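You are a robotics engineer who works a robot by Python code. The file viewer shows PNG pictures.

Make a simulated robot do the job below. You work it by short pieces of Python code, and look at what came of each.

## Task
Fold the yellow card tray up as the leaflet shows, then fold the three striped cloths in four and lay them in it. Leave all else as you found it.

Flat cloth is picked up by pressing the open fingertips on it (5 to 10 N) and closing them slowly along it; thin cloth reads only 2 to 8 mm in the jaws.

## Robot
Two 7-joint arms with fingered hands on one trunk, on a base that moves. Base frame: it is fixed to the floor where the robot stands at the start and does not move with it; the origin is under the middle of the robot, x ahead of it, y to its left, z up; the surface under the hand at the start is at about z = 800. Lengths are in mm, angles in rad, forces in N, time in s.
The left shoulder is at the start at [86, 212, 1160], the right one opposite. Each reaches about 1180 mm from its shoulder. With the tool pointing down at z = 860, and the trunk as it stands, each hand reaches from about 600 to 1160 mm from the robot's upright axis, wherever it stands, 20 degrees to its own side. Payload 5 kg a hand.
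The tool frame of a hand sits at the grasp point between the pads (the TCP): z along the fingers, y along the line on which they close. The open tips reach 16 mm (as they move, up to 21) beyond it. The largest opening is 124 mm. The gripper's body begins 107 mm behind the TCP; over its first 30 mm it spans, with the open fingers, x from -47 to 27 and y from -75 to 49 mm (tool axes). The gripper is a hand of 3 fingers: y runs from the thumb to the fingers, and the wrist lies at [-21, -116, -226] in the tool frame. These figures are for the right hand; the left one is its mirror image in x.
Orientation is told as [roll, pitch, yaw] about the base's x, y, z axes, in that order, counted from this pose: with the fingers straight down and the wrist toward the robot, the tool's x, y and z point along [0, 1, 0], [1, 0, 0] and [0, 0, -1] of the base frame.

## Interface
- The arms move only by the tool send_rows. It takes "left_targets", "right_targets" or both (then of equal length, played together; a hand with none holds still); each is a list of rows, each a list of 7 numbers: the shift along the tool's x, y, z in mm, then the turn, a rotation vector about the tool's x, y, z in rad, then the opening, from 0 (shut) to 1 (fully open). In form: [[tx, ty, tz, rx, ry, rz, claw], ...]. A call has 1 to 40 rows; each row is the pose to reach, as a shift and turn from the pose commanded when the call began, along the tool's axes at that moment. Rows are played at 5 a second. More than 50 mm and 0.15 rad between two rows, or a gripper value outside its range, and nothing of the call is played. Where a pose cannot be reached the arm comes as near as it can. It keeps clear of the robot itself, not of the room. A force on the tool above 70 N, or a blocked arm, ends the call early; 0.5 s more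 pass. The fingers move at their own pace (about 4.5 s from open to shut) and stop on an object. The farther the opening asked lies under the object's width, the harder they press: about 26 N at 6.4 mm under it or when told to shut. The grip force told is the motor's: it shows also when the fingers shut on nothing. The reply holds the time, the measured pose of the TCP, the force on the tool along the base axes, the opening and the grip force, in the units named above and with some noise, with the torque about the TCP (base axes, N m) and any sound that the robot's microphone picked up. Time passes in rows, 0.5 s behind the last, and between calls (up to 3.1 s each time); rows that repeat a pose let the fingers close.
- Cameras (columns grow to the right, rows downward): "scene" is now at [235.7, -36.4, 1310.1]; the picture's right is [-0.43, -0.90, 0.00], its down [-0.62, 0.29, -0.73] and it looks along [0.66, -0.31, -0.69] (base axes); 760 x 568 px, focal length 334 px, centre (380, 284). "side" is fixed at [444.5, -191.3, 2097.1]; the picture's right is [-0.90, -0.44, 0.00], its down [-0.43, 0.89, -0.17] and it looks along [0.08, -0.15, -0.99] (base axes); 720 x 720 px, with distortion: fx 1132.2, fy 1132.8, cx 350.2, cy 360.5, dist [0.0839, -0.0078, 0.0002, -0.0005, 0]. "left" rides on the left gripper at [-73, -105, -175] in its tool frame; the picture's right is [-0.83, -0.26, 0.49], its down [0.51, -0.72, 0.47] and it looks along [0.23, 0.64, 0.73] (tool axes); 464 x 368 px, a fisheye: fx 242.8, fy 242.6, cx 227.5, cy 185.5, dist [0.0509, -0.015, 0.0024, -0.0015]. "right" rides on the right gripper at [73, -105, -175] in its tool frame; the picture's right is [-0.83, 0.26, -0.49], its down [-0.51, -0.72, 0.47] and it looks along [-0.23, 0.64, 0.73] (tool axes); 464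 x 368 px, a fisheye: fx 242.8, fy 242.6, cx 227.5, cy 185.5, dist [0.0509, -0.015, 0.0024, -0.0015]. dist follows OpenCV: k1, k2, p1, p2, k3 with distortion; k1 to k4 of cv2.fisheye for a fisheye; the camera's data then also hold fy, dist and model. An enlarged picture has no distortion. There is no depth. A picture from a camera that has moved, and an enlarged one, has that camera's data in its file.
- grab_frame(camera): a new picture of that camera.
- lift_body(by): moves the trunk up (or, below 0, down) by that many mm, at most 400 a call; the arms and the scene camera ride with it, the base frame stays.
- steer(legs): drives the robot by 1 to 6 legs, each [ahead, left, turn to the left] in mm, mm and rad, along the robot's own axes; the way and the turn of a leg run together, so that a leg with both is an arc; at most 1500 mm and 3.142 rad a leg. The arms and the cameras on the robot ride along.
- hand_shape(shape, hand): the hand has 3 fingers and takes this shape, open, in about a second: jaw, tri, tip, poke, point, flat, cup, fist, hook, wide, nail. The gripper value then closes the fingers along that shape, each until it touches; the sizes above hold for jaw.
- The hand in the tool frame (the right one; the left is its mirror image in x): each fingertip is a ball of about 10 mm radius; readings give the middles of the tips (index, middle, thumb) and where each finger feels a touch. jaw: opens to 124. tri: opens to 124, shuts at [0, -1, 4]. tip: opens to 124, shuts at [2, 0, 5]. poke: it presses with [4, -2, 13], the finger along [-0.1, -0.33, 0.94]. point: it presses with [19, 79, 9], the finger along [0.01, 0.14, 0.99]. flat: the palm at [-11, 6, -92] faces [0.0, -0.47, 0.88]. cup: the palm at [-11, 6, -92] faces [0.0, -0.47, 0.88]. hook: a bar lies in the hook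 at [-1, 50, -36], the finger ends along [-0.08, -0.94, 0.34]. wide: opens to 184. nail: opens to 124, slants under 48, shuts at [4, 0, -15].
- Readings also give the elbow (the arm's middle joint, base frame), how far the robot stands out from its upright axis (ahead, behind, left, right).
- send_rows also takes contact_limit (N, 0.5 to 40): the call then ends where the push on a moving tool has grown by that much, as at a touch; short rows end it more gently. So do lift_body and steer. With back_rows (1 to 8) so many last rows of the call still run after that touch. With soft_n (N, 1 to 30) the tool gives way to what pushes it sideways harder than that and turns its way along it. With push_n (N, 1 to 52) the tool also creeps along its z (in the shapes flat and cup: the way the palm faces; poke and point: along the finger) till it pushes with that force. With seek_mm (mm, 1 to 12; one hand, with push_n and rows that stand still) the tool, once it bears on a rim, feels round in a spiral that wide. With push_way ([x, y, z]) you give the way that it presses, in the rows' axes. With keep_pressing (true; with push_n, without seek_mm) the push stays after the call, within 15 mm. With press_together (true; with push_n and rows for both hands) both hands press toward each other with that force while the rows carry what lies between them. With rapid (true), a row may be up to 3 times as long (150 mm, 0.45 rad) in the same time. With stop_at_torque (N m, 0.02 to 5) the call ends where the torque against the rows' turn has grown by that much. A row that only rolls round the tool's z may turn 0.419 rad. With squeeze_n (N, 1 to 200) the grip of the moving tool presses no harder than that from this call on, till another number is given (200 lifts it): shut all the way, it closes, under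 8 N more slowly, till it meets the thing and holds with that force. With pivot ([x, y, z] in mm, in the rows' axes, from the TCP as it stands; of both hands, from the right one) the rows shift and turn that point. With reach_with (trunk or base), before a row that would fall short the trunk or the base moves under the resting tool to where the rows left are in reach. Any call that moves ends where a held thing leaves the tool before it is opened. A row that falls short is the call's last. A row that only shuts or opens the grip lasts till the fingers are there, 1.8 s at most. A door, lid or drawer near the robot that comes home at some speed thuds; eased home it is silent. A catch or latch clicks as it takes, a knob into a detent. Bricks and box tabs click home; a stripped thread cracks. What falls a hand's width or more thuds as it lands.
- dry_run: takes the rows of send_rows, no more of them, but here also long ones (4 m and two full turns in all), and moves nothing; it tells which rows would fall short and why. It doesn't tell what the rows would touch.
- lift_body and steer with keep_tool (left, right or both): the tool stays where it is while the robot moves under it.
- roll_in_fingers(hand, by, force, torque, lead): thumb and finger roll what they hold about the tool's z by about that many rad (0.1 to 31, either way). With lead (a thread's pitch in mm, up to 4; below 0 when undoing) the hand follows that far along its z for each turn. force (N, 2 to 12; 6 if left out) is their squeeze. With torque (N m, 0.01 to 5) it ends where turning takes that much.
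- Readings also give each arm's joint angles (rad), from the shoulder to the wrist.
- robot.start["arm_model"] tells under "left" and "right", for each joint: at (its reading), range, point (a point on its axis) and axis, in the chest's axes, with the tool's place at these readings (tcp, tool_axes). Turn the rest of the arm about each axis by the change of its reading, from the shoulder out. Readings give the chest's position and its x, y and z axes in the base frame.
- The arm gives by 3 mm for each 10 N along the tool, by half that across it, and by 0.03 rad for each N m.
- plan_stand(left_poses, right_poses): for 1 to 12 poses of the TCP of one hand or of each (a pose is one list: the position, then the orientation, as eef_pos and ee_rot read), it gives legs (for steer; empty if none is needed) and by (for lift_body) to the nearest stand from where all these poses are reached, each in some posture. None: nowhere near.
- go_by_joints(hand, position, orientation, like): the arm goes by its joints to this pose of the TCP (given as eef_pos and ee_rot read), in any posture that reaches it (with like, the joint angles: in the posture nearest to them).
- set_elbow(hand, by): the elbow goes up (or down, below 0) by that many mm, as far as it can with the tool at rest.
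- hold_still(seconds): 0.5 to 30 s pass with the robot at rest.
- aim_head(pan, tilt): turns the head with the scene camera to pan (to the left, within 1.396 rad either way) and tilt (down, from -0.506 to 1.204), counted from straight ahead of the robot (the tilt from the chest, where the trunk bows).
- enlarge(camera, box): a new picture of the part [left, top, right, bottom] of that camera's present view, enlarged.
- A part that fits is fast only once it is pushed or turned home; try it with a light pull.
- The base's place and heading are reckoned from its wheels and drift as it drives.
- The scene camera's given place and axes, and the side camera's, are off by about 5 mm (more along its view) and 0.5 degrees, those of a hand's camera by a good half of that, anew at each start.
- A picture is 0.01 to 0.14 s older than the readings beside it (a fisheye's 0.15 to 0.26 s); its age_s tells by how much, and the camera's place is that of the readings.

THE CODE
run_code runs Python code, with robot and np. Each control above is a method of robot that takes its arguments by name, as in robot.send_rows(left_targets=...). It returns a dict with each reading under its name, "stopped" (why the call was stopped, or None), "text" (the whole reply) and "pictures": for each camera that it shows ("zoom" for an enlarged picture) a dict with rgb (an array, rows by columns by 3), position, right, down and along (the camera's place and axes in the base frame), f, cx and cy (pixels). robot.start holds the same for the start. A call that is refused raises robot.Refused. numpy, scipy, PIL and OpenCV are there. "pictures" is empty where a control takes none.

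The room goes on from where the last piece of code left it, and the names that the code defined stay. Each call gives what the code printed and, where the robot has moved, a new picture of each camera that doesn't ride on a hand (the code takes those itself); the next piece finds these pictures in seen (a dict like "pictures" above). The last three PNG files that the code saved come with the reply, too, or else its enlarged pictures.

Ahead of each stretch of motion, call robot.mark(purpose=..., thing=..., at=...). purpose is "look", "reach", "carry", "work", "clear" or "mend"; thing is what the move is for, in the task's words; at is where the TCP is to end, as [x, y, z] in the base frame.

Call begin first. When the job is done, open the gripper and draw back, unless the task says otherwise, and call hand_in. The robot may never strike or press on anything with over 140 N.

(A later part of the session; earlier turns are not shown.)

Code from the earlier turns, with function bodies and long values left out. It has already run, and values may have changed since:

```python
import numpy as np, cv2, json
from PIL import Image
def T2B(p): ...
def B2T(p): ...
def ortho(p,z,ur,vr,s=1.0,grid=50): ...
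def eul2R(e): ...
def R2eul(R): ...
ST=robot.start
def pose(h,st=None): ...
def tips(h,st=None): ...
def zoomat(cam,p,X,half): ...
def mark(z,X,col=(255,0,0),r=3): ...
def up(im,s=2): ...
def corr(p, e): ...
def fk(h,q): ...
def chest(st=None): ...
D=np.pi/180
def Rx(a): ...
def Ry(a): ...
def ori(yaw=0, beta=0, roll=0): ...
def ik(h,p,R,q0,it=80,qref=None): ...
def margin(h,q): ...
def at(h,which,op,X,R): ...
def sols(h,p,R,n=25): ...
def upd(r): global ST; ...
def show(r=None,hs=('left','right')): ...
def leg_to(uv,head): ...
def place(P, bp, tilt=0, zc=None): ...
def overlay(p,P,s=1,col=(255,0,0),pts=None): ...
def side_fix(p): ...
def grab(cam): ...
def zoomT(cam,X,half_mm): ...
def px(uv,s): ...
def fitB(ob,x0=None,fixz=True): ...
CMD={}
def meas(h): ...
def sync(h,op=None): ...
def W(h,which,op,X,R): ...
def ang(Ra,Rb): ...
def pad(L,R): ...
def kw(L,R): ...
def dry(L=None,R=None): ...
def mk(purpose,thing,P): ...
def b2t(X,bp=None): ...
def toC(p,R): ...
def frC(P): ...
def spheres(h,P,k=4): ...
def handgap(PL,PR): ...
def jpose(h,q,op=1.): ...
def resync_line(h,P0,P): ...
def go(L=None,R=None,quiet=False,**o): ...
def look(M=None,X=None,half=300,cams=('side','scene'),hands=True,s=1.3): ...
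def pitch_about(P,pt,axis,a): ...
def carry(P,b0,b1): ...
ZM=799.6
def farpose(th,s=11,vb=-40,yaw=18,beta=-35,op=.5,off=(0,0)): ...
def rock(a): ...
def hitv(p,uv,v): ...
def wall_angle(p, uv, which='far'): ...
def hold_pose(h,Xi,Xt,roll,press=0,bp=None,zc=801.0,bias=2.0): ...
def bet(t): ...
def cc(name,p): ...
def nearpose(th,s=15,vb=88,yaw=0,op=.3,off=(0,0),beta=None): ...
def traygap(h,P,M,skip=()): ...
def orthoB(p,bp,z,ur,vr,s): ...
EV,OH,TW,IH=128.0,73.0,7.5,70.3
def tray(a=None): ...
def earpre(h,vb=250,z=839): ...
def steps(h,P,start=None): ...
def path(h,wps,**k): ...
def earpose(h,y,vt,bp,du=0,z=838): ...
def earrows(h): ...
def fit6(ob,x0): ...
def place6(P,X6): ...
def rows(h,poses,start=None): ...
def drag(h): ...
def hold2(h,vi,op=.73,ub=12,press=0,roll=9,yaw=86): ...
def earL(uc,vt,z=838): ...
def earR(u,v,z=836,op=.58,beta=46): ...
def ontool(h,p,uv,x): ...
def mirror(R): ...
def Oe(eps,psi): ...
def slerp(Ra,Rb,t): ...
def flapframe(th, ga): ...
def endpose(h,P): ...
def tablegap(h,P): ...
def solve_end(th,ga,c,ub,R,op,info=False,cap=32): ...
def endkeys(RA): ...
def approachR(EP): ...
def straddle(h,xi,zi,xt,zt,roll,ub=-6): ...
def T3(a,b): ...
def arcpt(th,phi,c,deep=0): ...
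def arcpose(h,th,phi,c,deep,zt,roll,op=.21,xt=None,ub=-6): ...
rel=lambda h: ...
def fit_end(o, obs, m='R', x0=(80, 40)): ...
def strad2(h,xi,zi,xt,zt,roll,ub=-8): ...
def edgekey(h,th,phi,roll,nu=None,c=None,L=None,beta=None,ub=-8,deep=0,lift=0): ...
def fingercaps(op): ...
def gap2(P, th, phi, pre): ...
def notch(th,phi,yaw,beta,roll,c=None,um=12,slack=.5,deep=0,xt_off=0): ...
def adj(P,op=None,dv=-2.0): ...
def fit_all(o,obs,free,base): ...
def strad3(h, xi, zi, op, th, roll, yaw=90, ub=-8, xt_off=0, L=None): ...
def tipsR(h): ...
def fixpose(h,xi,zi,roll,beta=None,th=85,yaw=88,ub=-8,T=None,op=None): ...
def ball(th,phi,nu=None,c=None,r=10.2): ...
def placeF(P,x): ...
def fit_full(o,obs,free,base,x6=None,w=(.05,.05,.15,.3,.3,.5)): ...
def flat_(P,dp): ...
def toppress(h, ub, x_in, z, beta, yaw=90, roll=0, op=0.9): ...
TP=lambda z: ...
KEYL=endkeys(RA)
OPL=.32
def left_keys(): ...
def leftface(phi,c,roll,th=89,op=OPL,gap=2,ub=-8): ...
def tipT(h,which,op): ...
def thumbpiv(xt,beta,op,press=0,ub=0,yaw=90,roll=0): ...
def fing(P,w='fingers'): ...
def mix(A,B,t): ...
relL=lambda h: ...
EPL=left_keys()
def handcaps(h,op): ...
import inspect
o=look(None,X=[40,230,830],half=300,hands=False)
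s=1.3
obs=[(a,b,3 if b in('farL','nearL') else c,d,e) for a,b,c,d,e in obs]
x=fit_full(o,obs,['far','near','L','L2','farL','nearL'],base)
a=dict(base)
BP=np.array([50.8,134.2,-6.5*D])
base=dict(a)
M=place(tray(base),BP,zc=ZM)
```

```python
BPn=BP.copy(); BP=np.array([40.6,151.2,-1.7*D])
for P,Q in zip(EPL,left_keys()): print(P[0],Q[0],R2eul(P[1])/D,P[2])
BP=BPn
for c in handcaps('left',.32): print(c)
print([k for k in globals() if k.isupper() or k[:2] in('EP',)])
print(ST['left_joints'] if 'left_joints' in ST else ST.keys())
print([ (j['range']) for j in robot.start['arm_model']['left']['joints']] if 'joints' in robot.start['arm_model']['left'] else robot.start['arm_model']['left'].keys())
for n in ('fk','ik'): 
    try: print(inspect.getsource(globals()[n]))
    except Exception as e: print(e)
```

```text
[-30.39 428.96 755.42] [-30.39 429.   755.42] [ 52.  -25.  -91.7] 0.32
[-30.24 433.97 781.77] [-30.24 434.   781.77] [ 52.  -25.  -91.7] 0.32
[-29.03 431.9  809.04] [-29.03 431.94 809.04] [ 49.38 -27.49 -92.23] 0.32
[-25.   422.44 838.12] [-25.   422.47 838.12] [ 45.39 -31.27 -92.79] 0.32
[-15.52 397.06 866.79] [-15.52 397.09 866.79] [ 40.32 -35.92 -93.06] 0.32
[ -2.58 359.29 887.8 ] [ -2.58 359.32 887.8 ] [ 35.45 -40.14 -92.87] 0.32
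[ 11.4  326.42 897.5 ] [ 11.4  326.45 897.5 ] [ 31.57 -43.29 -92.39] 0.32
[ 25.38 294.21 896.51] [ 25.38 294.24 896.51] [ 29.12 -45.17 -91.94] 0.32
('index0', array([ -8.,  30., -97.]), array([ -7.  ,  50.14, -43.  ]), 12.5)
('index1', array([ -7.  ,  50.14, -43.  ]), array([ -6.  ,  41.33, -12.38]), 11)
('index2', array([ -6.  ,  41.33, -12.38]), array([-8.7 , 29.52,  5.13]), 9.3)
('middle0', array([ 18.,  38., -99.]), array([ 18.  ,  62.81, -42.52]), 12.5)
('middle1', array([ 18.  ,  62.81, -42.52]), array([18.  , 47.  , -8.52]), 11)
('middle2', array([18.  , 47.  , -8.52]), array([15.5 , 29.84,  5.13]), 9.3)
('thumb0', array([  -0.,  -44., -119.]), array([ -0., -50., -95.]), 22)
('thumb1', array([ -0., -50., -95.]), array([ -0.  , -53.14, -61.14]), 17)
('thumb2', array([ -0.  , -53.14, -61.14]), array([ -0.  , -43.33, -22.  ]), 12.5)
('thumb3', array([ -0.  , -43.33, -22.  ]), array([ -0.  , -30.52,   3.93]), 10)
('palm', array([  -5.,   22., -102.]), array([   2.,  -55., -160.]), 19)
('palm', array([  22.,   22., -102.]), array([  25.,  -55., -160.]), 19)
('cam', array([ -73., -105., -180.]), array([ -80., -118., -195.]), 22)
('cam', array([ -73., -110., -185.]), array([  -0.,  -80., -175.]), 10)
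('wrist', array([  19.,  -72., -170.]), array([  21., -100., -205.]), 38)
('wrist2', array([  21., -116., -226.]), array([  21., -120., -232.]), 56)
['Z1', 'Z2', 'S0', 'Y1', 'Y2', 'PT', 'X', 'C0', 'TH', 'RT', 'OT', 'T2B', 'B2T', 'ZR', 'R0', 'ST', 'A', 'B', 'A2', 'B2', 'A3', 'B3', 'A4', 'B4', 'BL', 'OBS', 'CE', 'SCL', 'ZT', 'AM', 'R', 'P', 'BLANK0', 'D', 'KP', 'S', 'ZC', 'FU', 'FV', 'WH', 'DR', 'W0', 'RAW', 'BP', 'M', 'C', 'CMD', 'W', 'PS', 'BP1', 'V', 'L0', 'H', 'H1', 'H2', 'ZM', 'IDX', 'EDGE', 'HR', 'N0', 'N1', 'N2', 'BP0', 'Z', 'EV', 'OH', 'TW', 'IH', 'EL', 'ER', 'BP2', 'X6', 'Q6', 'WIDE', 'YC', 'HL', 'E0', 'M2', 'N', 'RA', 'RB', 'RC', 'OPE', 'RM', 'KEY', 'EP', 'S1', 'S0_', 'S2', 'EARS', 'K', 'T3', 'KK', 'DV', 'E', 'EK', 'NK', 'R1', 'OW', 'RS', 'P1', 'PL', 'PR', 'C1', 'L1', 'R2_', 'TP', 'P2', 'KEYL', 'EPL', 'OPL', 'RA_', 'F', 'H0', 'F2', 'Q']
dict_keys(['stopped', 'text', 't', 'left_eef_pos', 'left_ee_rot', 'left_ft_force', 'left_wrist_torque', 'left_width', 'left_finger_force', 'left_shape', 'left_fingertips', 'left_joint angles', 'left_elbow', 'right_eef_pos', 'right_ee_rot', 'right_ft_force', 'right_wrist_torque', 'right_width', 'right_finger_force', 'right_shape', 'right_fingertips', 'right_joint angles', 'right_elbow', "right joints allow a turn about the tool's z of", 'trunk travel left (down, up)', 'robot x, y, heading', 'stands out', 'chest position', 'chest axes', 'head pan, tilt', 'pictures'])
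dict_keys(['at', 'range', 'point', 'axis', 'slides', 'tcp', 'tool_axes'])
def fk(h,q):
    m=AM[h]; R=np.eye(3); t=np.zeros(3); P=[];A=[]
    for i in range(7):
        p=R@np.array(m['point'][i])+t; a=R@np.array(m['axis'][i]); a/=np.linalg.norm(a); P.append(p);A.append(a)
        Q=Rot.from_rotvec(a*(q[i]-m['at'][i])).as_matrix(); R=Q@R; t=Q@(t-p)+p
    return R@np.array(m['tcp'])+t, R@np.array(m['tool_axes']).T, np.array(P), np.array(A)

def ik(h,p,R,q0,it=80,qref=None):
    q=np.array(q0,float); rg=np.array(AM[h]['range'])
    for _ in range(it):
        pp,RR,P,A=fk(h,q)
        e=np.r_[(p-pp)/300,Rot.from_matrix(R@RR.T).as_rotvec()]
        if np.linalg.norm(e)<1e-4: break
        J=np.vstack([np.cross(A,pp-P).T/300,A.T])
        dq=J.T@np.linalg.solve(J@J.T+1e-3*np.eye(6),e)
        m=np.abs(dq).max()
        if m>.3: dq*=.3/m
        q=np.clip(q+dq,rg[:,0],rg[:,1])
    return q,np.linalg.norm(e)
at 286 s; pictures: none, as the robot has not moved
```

```python
def thumbL(th,phi,c,ub,yaw,beta,roll,op=OPL,gap=0):
    R=ori(yaw+BP[2]/D,beta,roll); xi,zi=ball(th,phi,c=c,r=10+gap)
    return (b2t([ub,EV-xi,ZM+zi])-R@tipT('left','thumb',op),R,op)
def MM(**k): 
    a=dict(base); a.update(k); return place(tray(a),BP,zc=ZM)
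RH=thumbpiv(117,19,.89,press=4,ub=0)
KT=[(14,15,45,-56,-90,35,45,4),(22,29,44,-54,-91,36,45,0),(32,51,42,-52,-93,39,44,0),(44,76,41,-52,-96,43,42,0),(56,98,40,-52,-99,47,40,0),(66,117,40,-52,-101,50,38,0)]
LT=[]
for th,phi,c,ub,yaw,beta,roll,gap in KT:
    P=thumbL(th,phi,c,ub,yaw,beta,roll,gap=gap); LT.append(P); Mi=MM(L=th,L2=phi-th,farL=95,nearL=95)
    print(th,phi,P[0],'tray',traygap('left',P,Mi),'table',tablegap('left',P),'hands',handgap(P,RH),'right-flap',traygap('right',RH,Mi,skip=('floor','farL','nearL')))
for t in np.linspace(0,1,6):
    P=mix(CMD['left'],LT[0],t); print(round(t,1),traygap('left',P,M),tablegap('left',P))
RW=[thumbpiv(104,36,.16,press=-14,ub=-12),thumbpiv(112,33,.7,press=-20,ub=-3),thumbpiv(116,28,1.08,press=-20),thumbpiv(117,14.5,1.08,press=-3)]
PRr=path('right',RW,do=.044)
print(len(PRr))
for P in PRr[::2]: print(fing(P,'index'),fing(P,'thumb'),traygap('right',P,M,skip=('floor',)),handgap(LT[0],P))
dry(L=path('left',LT))
```

```text
14 15 [ 18.44 369.41 836.08] tray (-1.9, 'thumb2', 'Lin') table (7.8, 'thumb3') hands (np.float64(65.9), 'middle2', 'index2') right-flap (34.8, 'index2', 'L')
22 29 [ 19.26 362.5  862.07] tray (-0.5, 'thumb3', 'Lin') table (33.4, 'thumb3') hands (np.float64(63.7), 'index2', 'index2') right-flap (31.9, 'middle2', 'L')
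32 51 [ 18.92 347.92 890.37] tray (-0.5, 'thumb3', 'Lin') table (60.5, 'thumb3') hands (np.float64(64.9), 'middle2', 'middle0') right-flap (27.0, 'middle2', 'L')
44 76 [ 15.36 324.34 916.88] tray (-0.5, 'thumb3', 'Lin') table (85.4, 'thumb3') hands (np.float64(61.1), 'middle2', 'middle0') right-flap (19.6, 'middle2', 'L')
56 98 [ 11.63 297.53 932.94] tray (-0.5, 'thumb3', 'Lin') table (100.1, 'thumb3') hands (np.float64(57.9), 'middle2', 'index0') right-flap (10.9, 'middle2', 'L')
66 117 [  8.52 272.54 939.79] tray (-0.5, 'thumb3', 'Lin') table (105.9, 'thumb3') hands (np.float64(42.7), 'thumb3', 'index0') right-flap (-0.6, 'middle0', 'Lin')
0.0 (20.1, 'middle2', 'Lin') (20.0, 'thumb3')
0.2 (16.8, 'index2', 'Lin') (13.9, 'thumb3')
0.4 (11.9, 'thumb3', 'Lin') (10.2, 'thumb3')
0.6 (7.0, 'thumb3', 'Lin') (9.2, 'thumb3')
0.8 (3.8, 'thumb3', 'Lin') (8.5, 'thumb3')
1.0 (-2.1, 'thumb2', 'Lin') (7.8, 'thumb3')
28
[-24.7  79.2  22.7] [-14.5 101.9   7.3] (1.1, 'wrist', 'Rin') (np.float64(129.2), 'middle1', 'middle0')
[-21.5  72.7  43.9] [-12.6 103.5  22.9] (19.7, 'wrist', 'Rtop') (np.float64(125.2), 'middle1', 'index1')
[-19.3  65.6  54.9] [-10.6 105.   27.8] (28.1, 'wrist', 'Rin') (np.float64(120.6), 'middle1', 'index1')
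[-17.6  58.4  63.3] [ -8.9 106.4  30.2] (34.5, 'wrist', 'Rtop') (np.float64(116.2), 'middle1', 'index1')
[-16.   50.9  70.3] [ -7.3 107.7  31.6] (40.4, 'wrist', 'Rin') (np.float64(110.2), 'middle1', 'index2')
[-14.6  43.1  76.3] [ -5.9 109.   32.1] (38.5, 'middle2', 'farL') (np.float64(103.0), 'middle1', 'index2')
[-13.4  35.2  81.4] [ -4.7 110.2  32.1] (32.4, 'middle2', 'farL') (np.float64(95.8), 'middle1', 'index2')
[-12.3  27.   85.9] [ -3.6 111.4  31.7] (27.2, 'middle2', 'farL') (np.float64(88.7), 'middle1', 'index2')
[-11.3  18.4  90.2] [ -2.6 112.6  31.1] (23.2, 'middle2', 'farL') (np.float64(81.6), 'middle1', 'index2')
[-10.4   8.3  95. ] [ -1.7 114.5  29.8] (21.7, 'middle2', 'farL') (np.float64(73.6), 'middle1', 'index2')
[-9.6 -2.4 99.4] [ -0.9 116.3  28.7] (23.7, 'middle2', 'farL') (np.float64(65.7), 'middle1', 'index2')
[ -9.  -12.1 102.4] [ -0.3 117.3  29. ] (27.6, 'middle2', 'farL') (np.float64(58.9), 'middle1', 'index2')
[ -8.7 -19.8 102.2] [  0.  116.   31.4] (30.0, 'middle2', 'farL') (np.float64(53.2), 'middle1', 'index2')
[ -8.7 -29.4  63.4] [  0.  116.9  18.4] (7.5, 'index1', 'nearL') (np.float64(44.0), 'middle1', 'index2')
dry: every row is in reach
left fingertips at the last pose, as now bent (base frame): [[505.0, -39.0, 956.0], [526.0, -42.0, 966.0], [537.0, -10.0, 914.0]]
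at 286 s; pictures: scene, side
```

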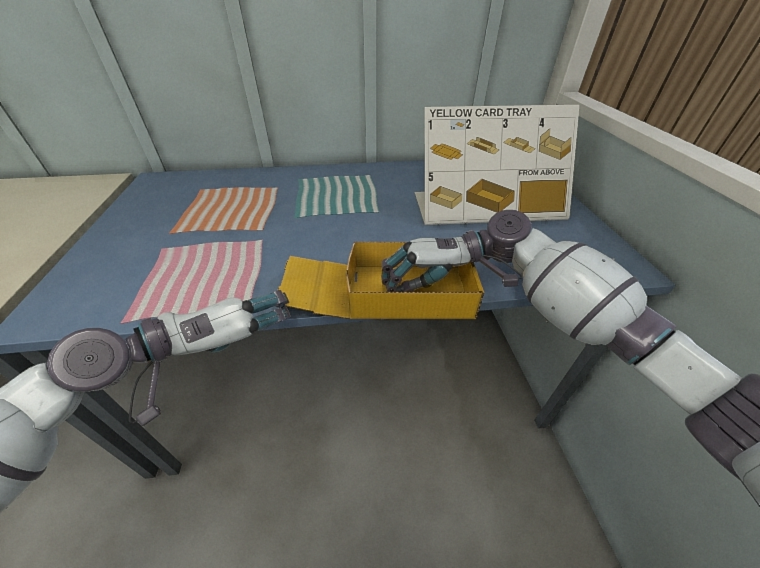

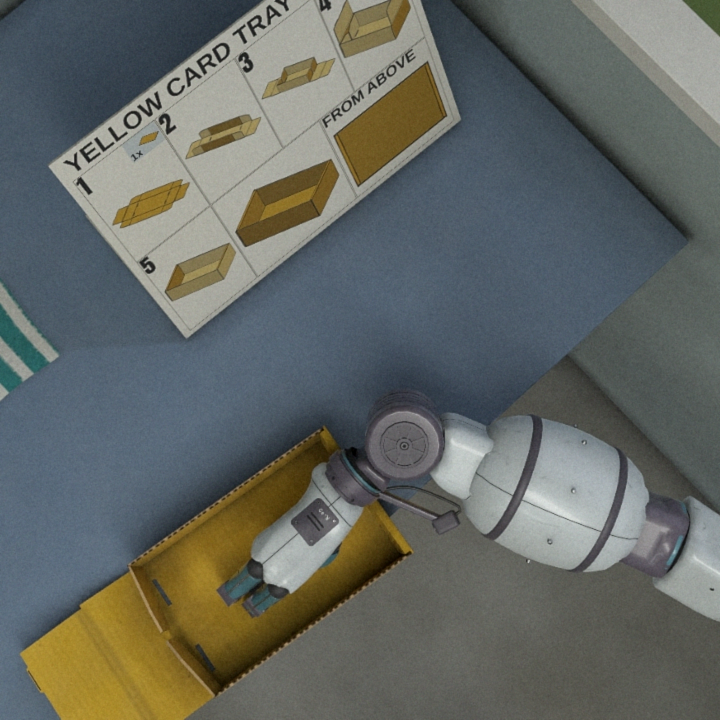

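```python
KT[0]=(14,15,45,-56,-90,39,45,5)
LT[0]=thumbL(*KT[0][:7],gap=5); print(traygap('left',LT[0],M),tablegap('left',LT[0]))
RW=[thumbpiv(104,35,.16,press=-14,ub=-12),thumbpiv(112,33,.7,press=-20,ub=-3),thumbpiv(116,27,1.08,press=-20),thumbpiv(117,15,1.08,press=-2),thumbpiv(117,14.5,1.08,press=11)]
PRr=path('right',RW,do=.044)
PLl=path('left',[LT[0]],n=14)
PLl=[CMD['left']]*(len(PRr)-len(PLl))+PLl
print(len(PRr),min(handgap(a,b)[0] for a,b in zip(PLl,PRr)),min(traygap('left',P,M)[0] for P in PLl),min(traygap('right',P,M,skip=('floor',))[0] for P in PRr))
mk('mend','yellow card tray: hold the floor, hook the left ears, thumb under the flap',PRr)
r=go(PLl,PRr)
print(relL('right'),relL('left'))
o=look(M,X=[40,250,830],half=220)
```

```text
(0.6, 'thumb2', 'Lin') (6.8, 'thumb3')
28 48.7 0.6 -7.4
t 292.1 stopped None
  left T [ 18.04 372.07 836.6 ] rpy [ 45.21 -39.19 -96.56] F [-0.11 -0.26 -0.6 ] w 41.5 g 0.0 elb [-476.  818.  839.]
  right T [ 60.61 220.73 827.3 ] rpy [  0.11 -13.01  83.52] F [-0.23  3.6  12.  ] w 145.3 g 0.1 elb [-286. -210.  965.]
   > right_touch: [-, -, [-8.8, -84.2, 8.1]]
   > left joints allow a turn about the tool's z of: [4.363, -1.92]
   > right joints allow a turn about the tool's z of: [3.316, -2.443]
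[[ -9.4 -32.9  43.9]
 [ 16.4 -34.2  43.6]
 [  1.3 115.3  11. ]] [[ -61.9  -77.    48.4]
 [ -45.   -87.4   61.1]
 [ -57.8 -127.5   15.9]]
at 292 s; pictures: scene, side, a.png, b.png, c.png
```

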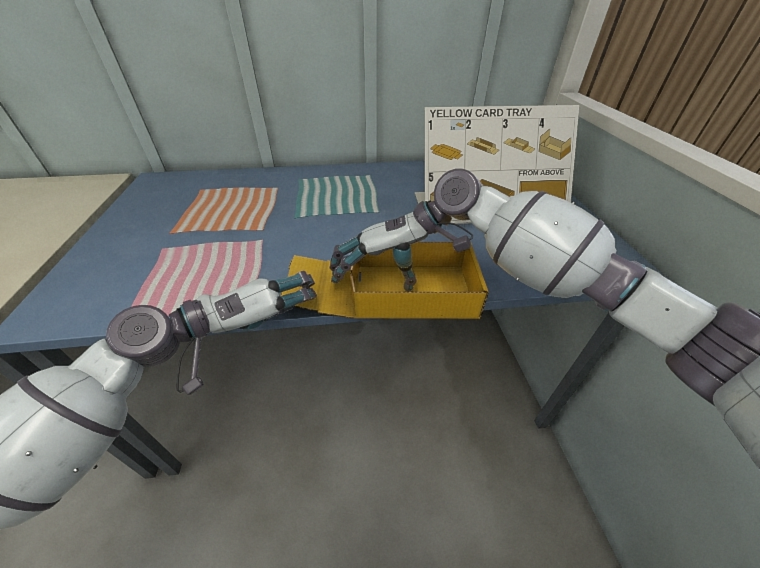

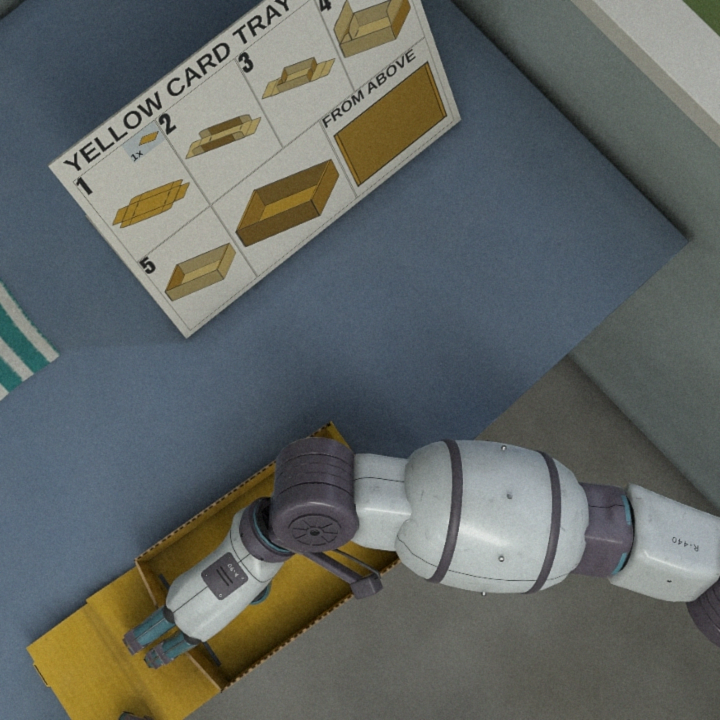

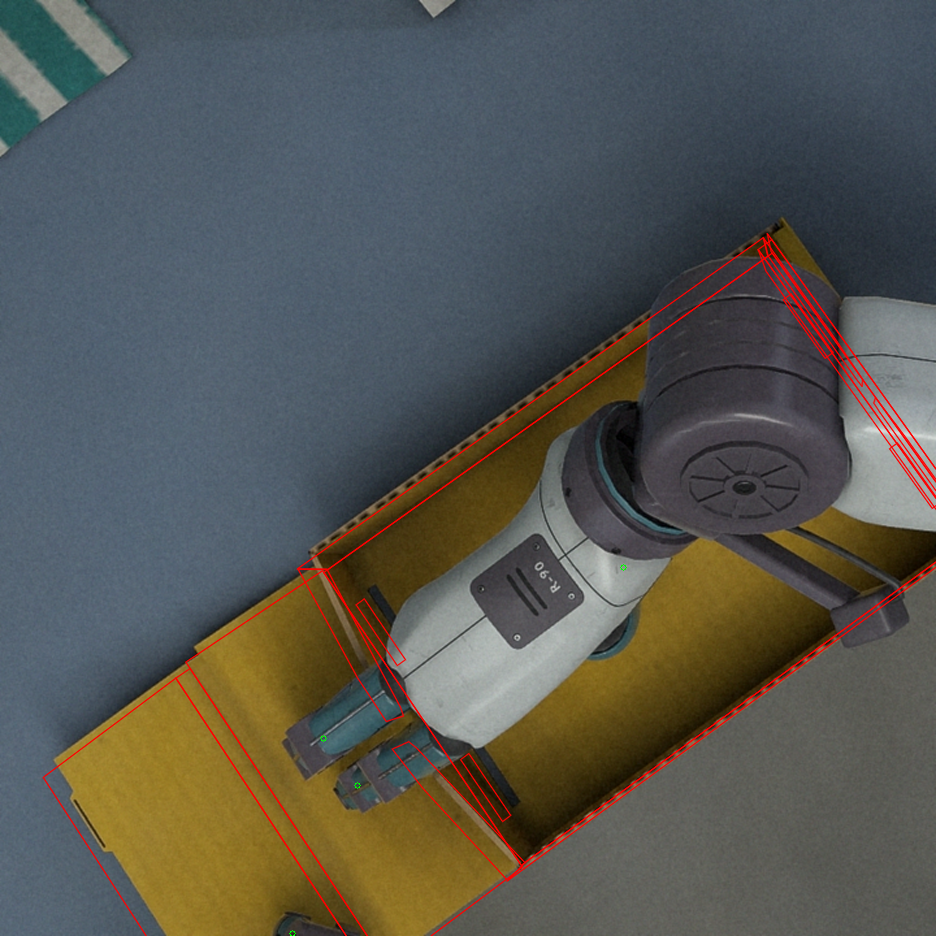

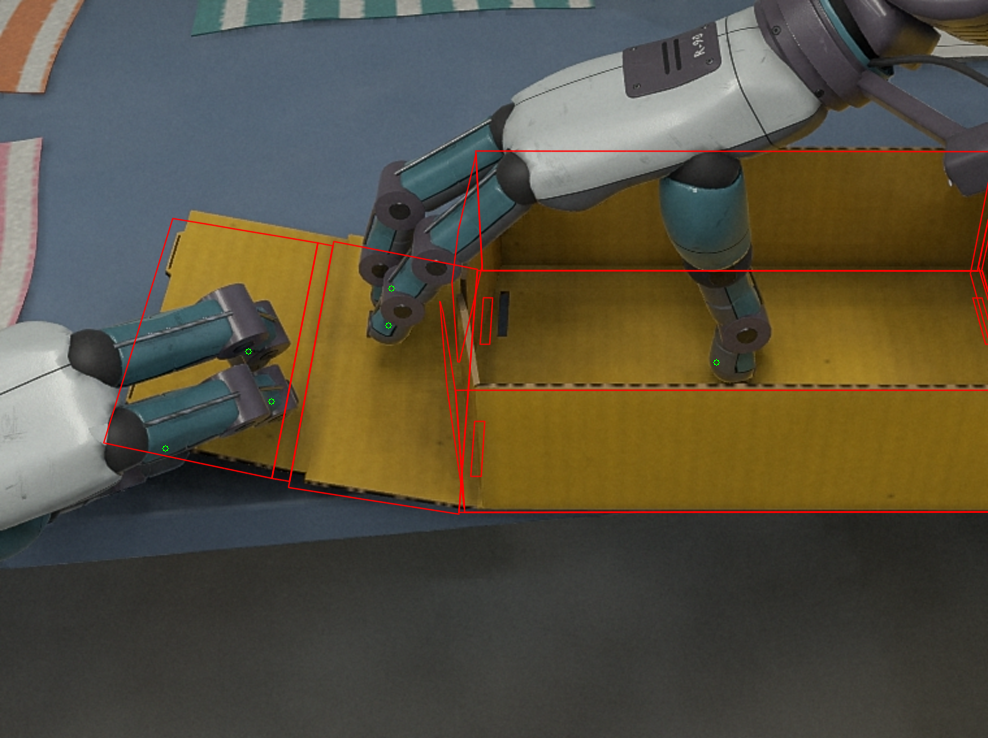

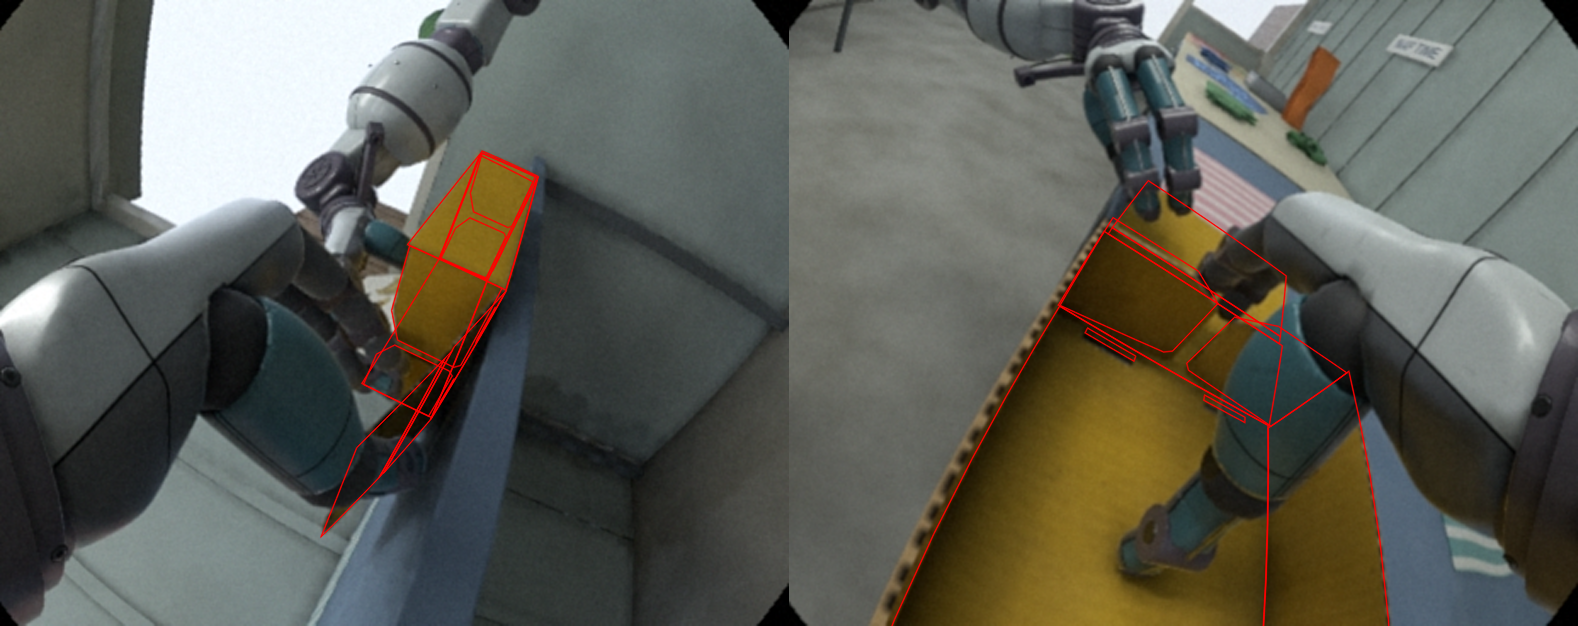

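```python
s=1.3
obs=[('side','far',1,(312,551),s),('side','far',2,(781,222),s),('side','near',1,(522,865),s),
('side','L',1,(195,647),s),('side','Lin',1,(56,760),s),
('scene','near',1,(478,385),s),('scene','near',0,(482,508),s),
('scene','L',1,(350,236),s),('scene','L',2,(306,480),s),('scene','Lin',1,(191,211),s)]
x=fit_full(o,obs,['L','L2'],base,w=(.02,.02,.5,.1,1,1))
BP=np.array([x[0],x[1],x[3]*D]); base.update(L=x[6],L2=x[7]); M=MM()
print(relL('right'),relL('left'))
print([fing(CMD['right'],w) for w in('index','middle','thumb')], np.array(ST['right_fingertips']))
for P in PRr[-5:]: print(P[2],fing(P,'index'),fing(P,'thumb'),traygap('right',P,place(tray(base),BPn,zc=ZM),skip=('floor',)))
```

```text
{'u': 51.4, 'v': 125.9, 'z': -0.7, 'yaw': -6.8, 'pitch': -0.1, 'roll': 0.9, 'L': 13.0, 'L2': 1.5} [ 0.1  0.4 -0.6  0.8 -0.4 -0.3  1.2 -0.4 -0.6  0.3 -0.1 -0.2  0.3 -0.6  0.4 -0.2  0.4  0.5 -0.2 -0.   0.  -0.2 -0.4 -0.  -0.1  0.9]
[[-11.7 -41.1  43.9]
 [ 14.1 -42.5  43.6]
 [ -0.3 107.1  11. ]] [[ -64.4  -84.9   48.4]
 [ -47.6  -95.3   61.1]
 [ -60.5 -135.4   15.9]]
[array([-11. , -39.6,  37.6]), array([ 13.2, -40.8,  37.8]), array([ -1.6, 108.8,   0.4])] [[  9.3  75.6   0.9]
 [-16.5  76.8   1.4]
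 [ -1.3 -76.2  -0.5]]
1.0732515051137432 [-11.  -26.  100.8] [ -1.7 108.8  30. ] (28.1, 'middle2', 'farL')
1.08 [-10.9 -29.7  99.1] [ -1.6 107.7  31.5] (28.3, 'middle2', 'farL')
1.08 [-10.9 -36.2  76.3] [ -1.6 108.4  26.3] (15.3, 'index2', 'nearL')
1.08 [-11.  -39.3  52. ] [ -1.6 108.8  13.5] (0.2, 'index1', 'nearL')
1.08 [-11.  -39.6  37.6] [ -1.6 108.8   0.4] (-7.4, 'index1', 'nearL')
at 292 s; pictures: none, as the robot has not moved
```

```python
RW=[thumbpiv(108.8,17,.95,press=11.5,ub=-1.6),thumbpiv(108.8,20,.82,press=12,ub=-1.6)]
PRr=path('right',RW,do=.04)
LT=[thumbL(*k[:7],gap=k[7]) for k in KT]
PLl=path('left',[thumbL(13,14.5,45,-56,-90,39,45,gap=2)],n=len(PRr))
print(len(PRr),len(PLl),tablegap('left',PLl[-1]))
mk('work','yellow card tray: draw the left ears in',PRr)
r=go(*pad(PLl,PRr))
print(relL('right'),relL('left'))
o=look(MM(farL=93,nearL=93),X=[40,230,830],half=220)
```

```text
9 9 (8.0, 'thumb3')
t 294.8 stopped None
  left T [ 20.31 363.69 837.5 ] rpy [ 45.21 -39.13 -97.08] F [ 0.17 -0.14 -0.5 ] w 41.5 g 0.1 elb [-470.  814.  838.]
  right T [ 58.95 202.73 824.7 ] rpy [  0.06 -19.6   83.35] F [-0.72  0.67  2.3 ] w 50.8 g 4.1 elb [-310. -225.  950.]
   > right_touch: [-, [-20.3, 29.8, 1.1], [6.1, -30.0, 14.9]]
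   > left joints allow a turn about the tool's z of: [4.363, -1.92]
   > right joints allow a turn about the tool's z of: [3.491, -2.269]
[[-10.1  19.1  32. ]
 [ 15.   14.9  33.5]
 [ -2.9  76.3  14.2]] [[ -61.4  -76.9   49.3]
 [ -44.5  -87.1   62. ]
 [ -57.1 -127.4   16.8]]
at 295 s; pictures: scene, side, a.png, b.png, c.png
```

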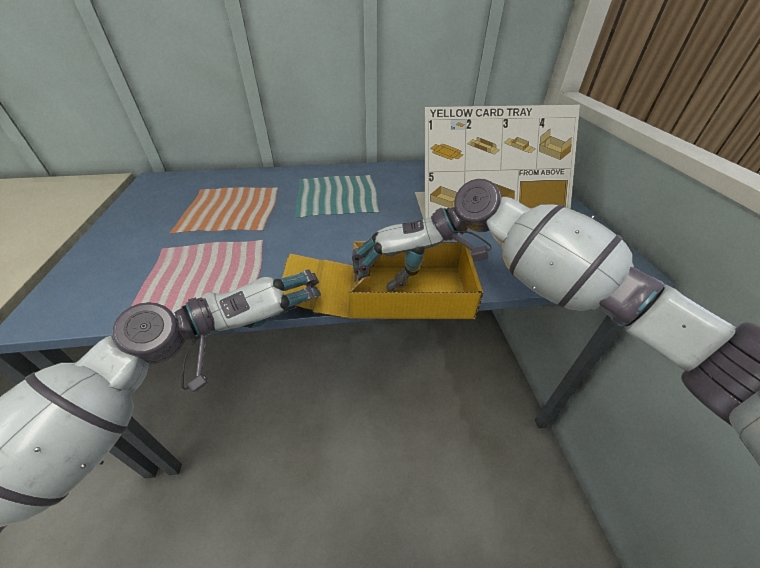

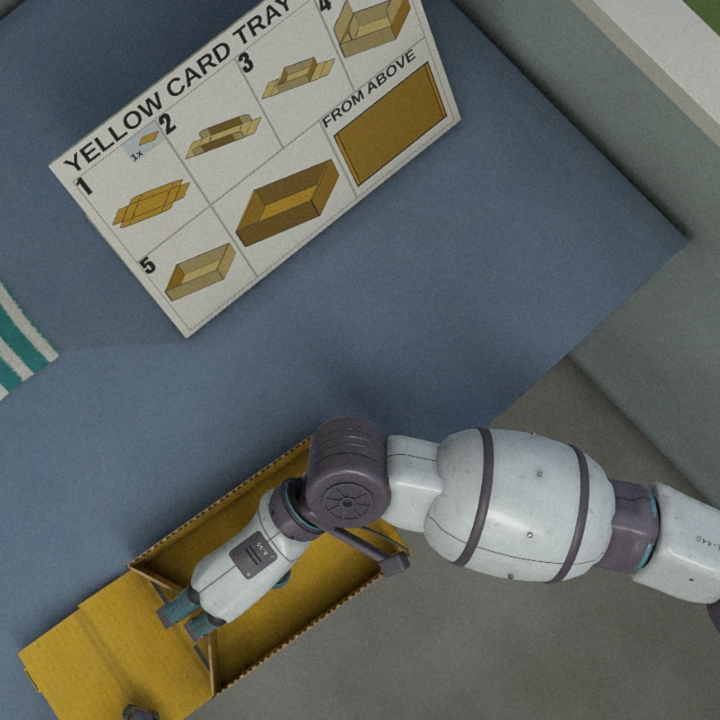

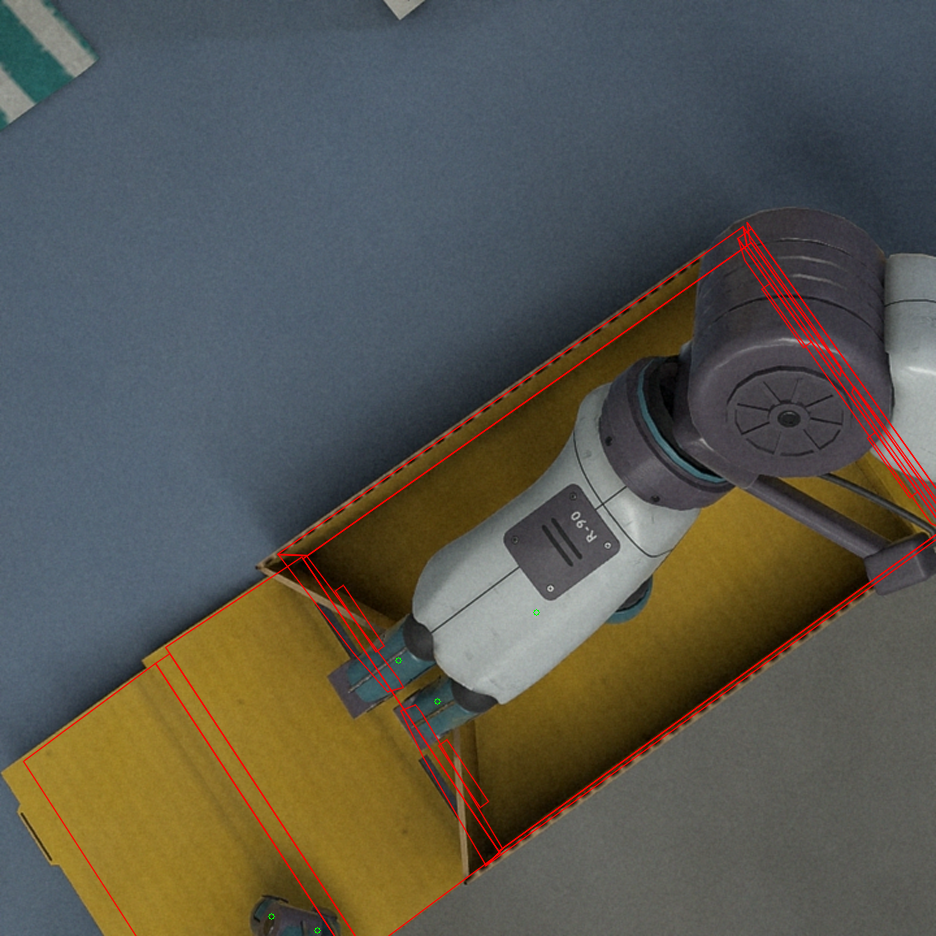

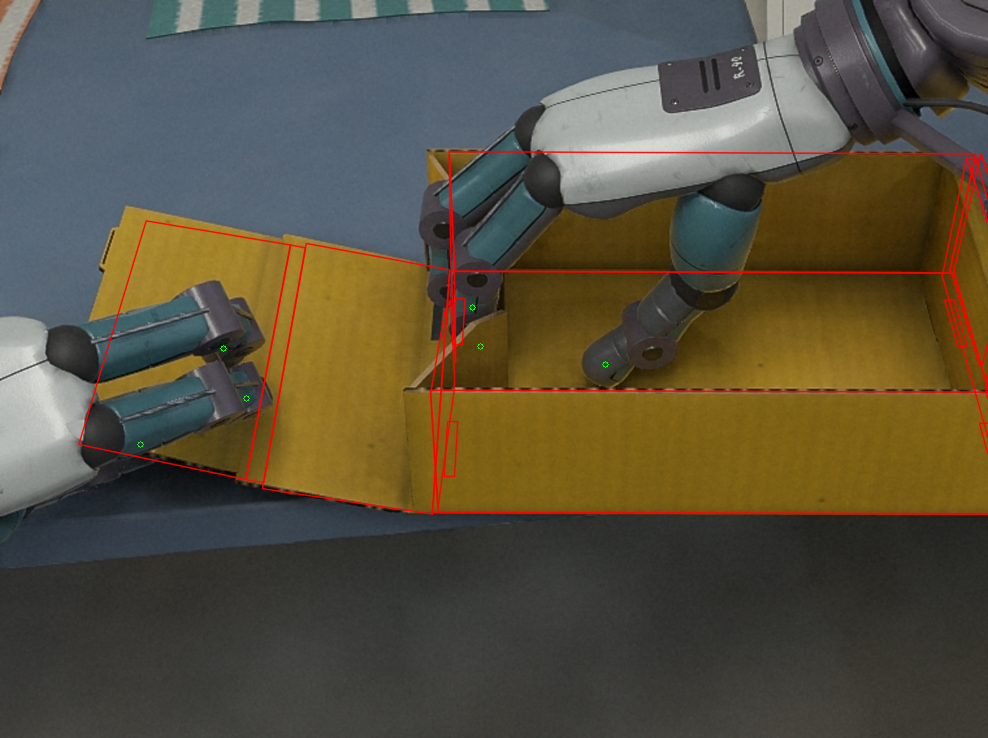

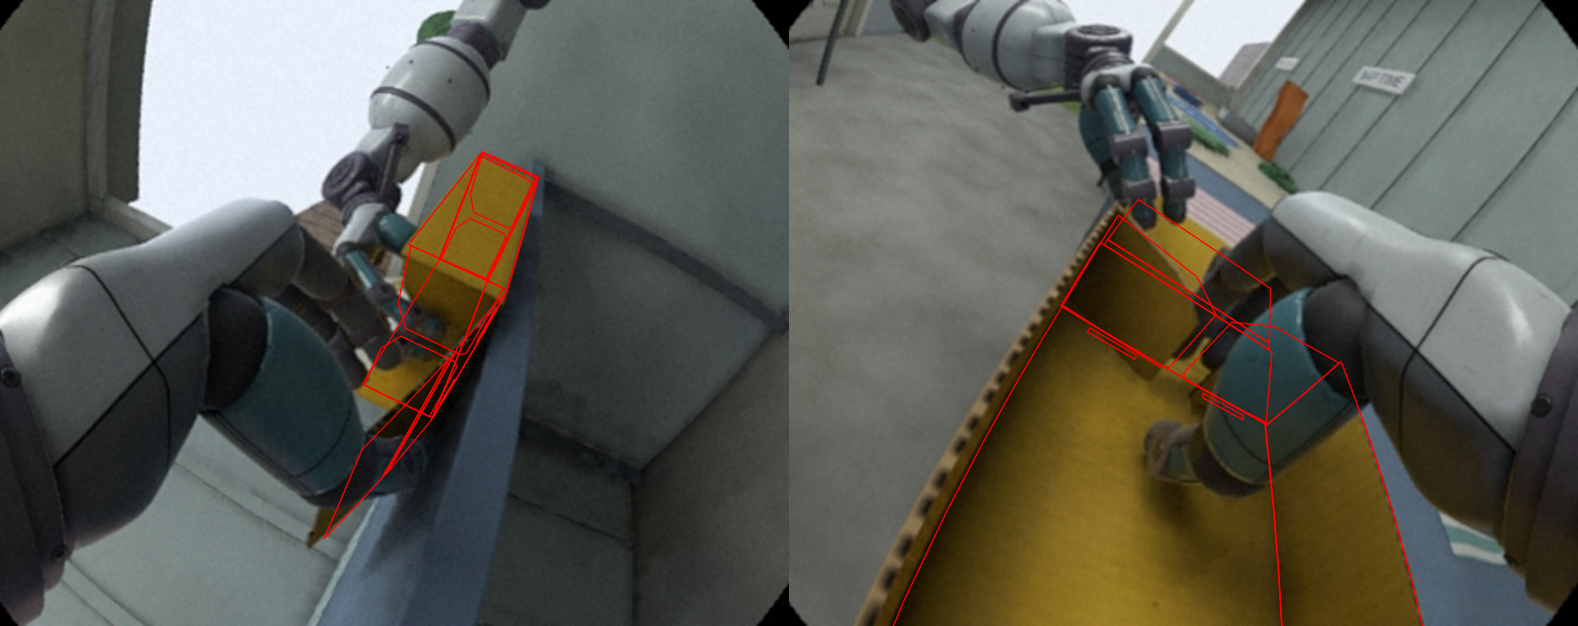

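```python
r=robot.grab_frame(camera='side'); print(r['text'])
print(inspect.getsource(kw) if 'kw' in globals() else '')
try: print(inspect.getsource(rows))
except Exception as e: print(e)
o=look(None,X=[40,230,830],half=220)
```

```text
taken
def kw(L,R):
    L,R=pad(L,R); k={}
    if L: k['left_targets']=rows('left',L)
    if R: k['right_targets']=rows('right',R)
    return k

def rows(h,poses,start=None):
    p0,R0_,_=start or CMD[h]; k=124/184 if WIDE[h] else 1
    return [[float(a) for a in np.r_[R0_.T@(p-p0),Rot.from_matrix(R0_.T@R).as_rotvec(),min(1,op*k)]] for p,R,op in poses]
at 295 s; pictures: a.png, b.png, c.png
```

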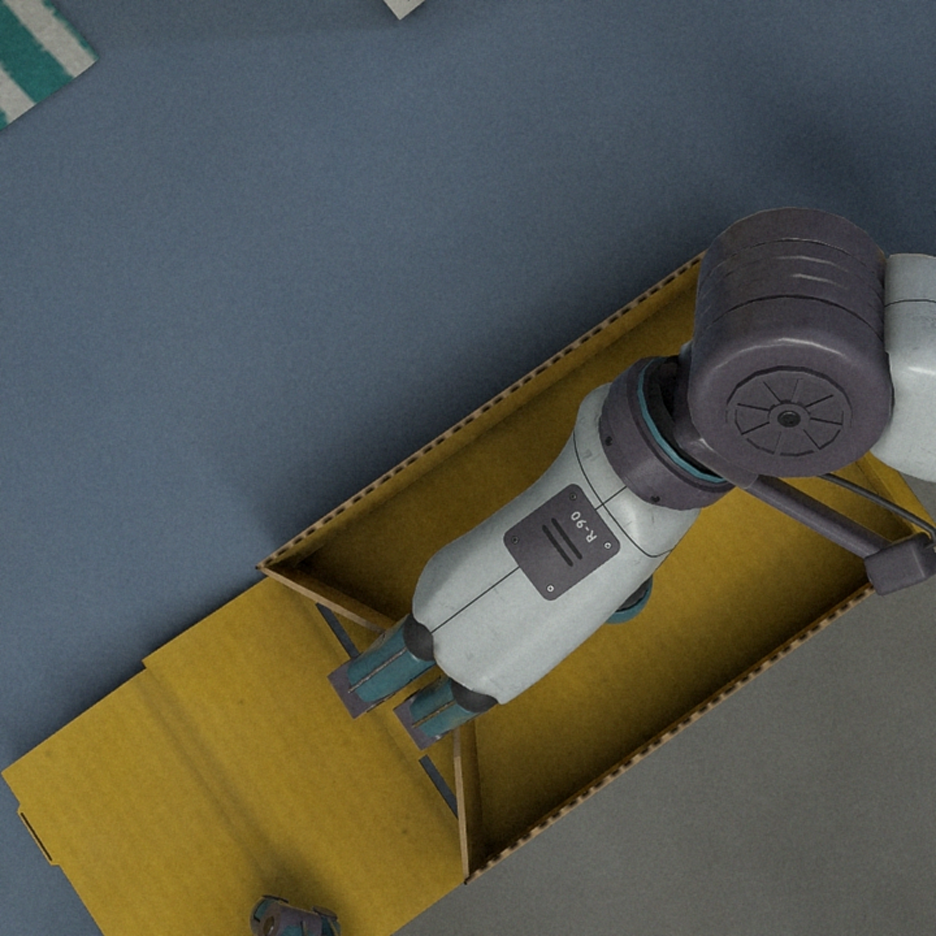

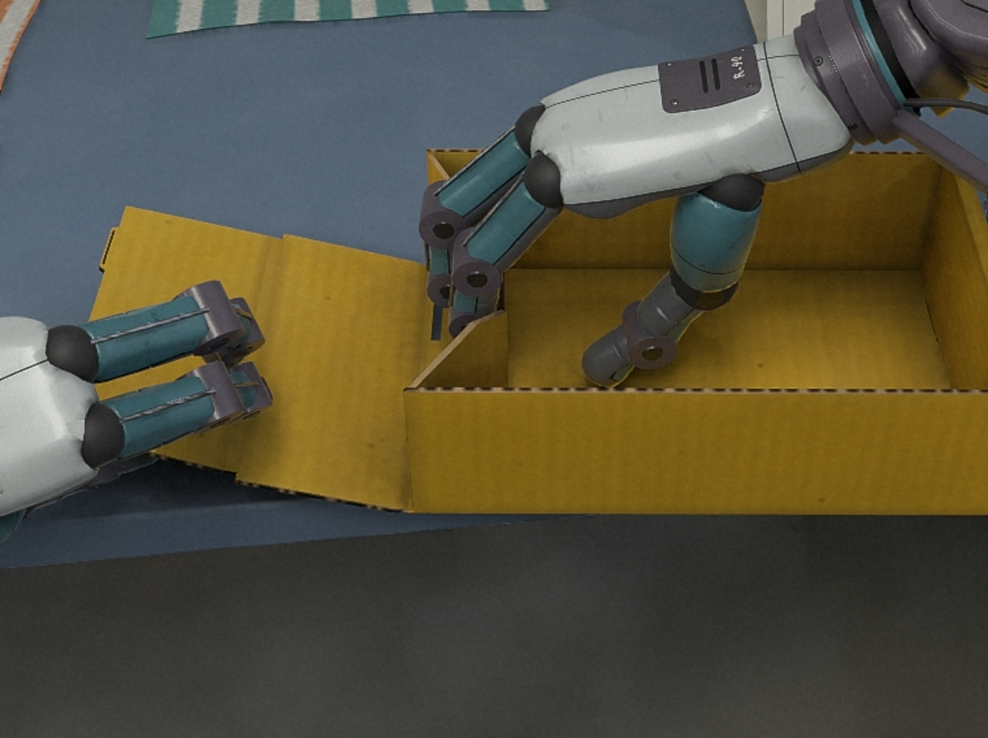

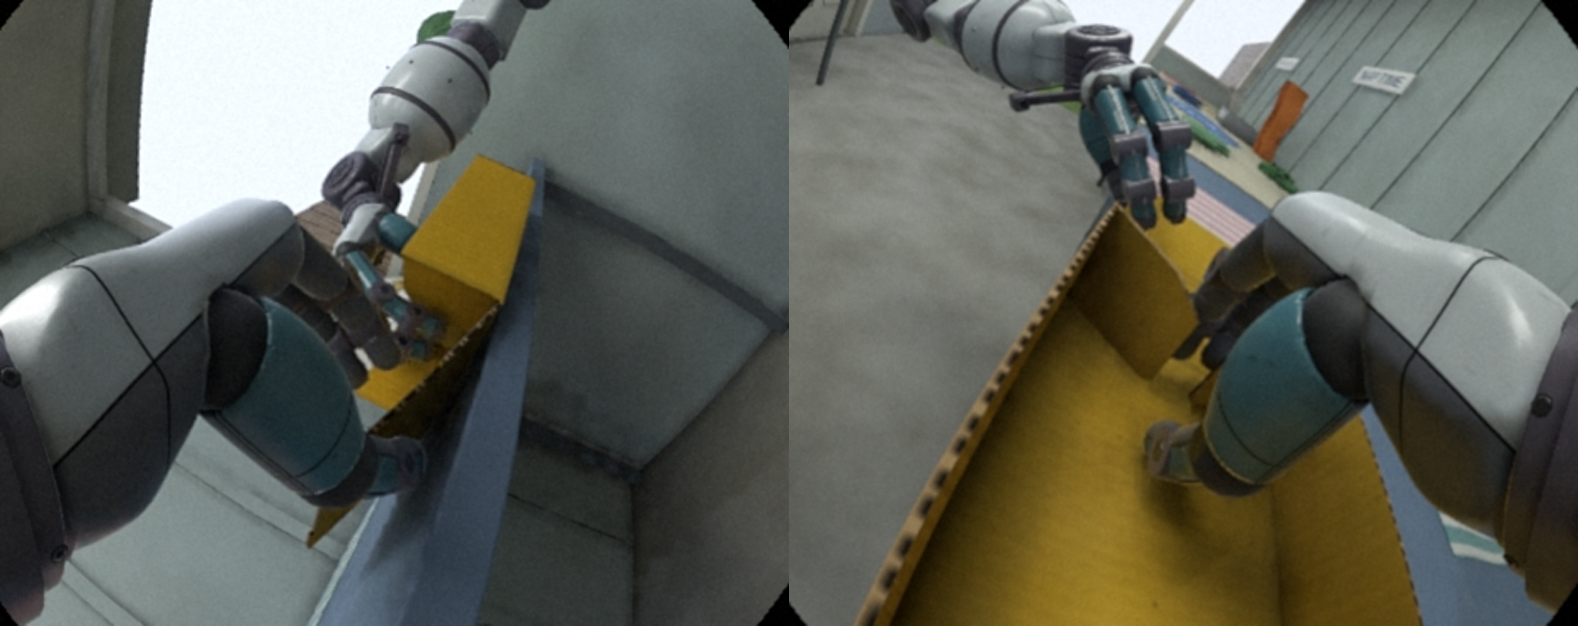

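```python
s=1.3
obs=[('side','far',1,(258,567),s),('side','near',1,(467,882),s),
('side','L',1,(144,662),s),('side','Lin',1,(2,772),s),
('scene','near',1,(406,390),s),('scene','near',0,(413,512),s),('scene','far',1,(428,150),s),
('scene','L',1,(285,235),s),('scene','L',2,(237,477),s),('scene','Lin',1,(127,207),s)]
x=fit_full(o,obs,['L','L2'],base,w=(.02,.02,.5,.1,1,1))
BP=np.array([x[0],x[1],x[3]*D]); base.update(L=x[6],L2=x[7],farL=120,nearL=120); M=MM()
print(relL('right'),relL('left'))
KT=[(16,19,38,-57,-90,39,45,0),(23,31,40,-55,-91,38,45,0),(32,51,41,-52,-93,39,44,0),(44,76,41,-52,-96,43,42,0),(56,98,40,-52,-99,47,40,0),(66,117,40,-52,-101,50,38,0)]
LT=[thumbL(*k[:7],gap=k[7]) for k in KT]
PLl=path('left',LT[:3],v=12)
p,R,op=CMD['right']; PRr=path('right',[(p+[0,0,-8],R,op)],n=len(PLl))
print(len(PLl),LT[0][0],CMD['left'][0])
mk('work','yellow card tray: left end wall up',PLl)
r=go(PLl,PRr)
print(relL('right'),relL('left'))
o=look(MM(L=32,L2=19),X=[40,230,850],half=220)
```

```text
{'u': 51.8, 'v': 136.6, 'z': -0.4, 'yaw': -6.9, 'pitch': 0.1, 'roll': 0.6, 'L': 16.6, 'L2': -0.6} [ 0.3  0.4 -0.5 -0.6  0.9 -1.   0.   0.9 -0.6 -0.5 -0.3 -0.3 -0.   0.2  0.6 -0.4  0.3  0.9 -0.8 -0.2  0.   0.2 -0.2 -0.   0.1  0.6]
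[[-9.5 29.8 32. ]
 [15.6 25.6 33.5]
 [-2.2 87.  14.2]] [[ -61.   -66.1   49.3]
 [ -44.1  -76.3   62. ]
 [ -56.8 -116.6   16.8]]
7 [ 19.19 365.02 845.31] [ 20.24 362.47 837.85]
t 297.6 stopped None
  left T [ 21.37 350.01 889.2 ] rpy [  44.29  -39.02 -100.  ] F [-0.39  0.92 -1.1 ] w 40.0 g 0.1 elb [-439.  820.  863.]
  right T [ 58.42 202.18 827.4 ] rpy [ -0.11 -19.31  83.23] F [-0.68  2.1  21.2 ] w 62.1 g 0.3 elb [-309. -225.  952.]
   > left_touch: [-, -, [0.8, -21.4, 3.4]]
   > right_touch: [-, -, [5.8, -35.5, 16.5]]
   > left joints allow a turn about the tool's z of: [4.363, -0.524]
   > right joints allow a turn about the tool's z of: [3.491, -2.269]
[[-10.8  17.5  37.3]
 [ 15.3  19.1  36.6]
 [ -1.6  89.   14.4]] [[ -59.8  -52.8  100.9]
 [ -42.2  -62.   113.5]
 [ -52.1 -101.8   68.6]]
at 300 s; pictures: scene, side, a.png, b.png, c.png
```

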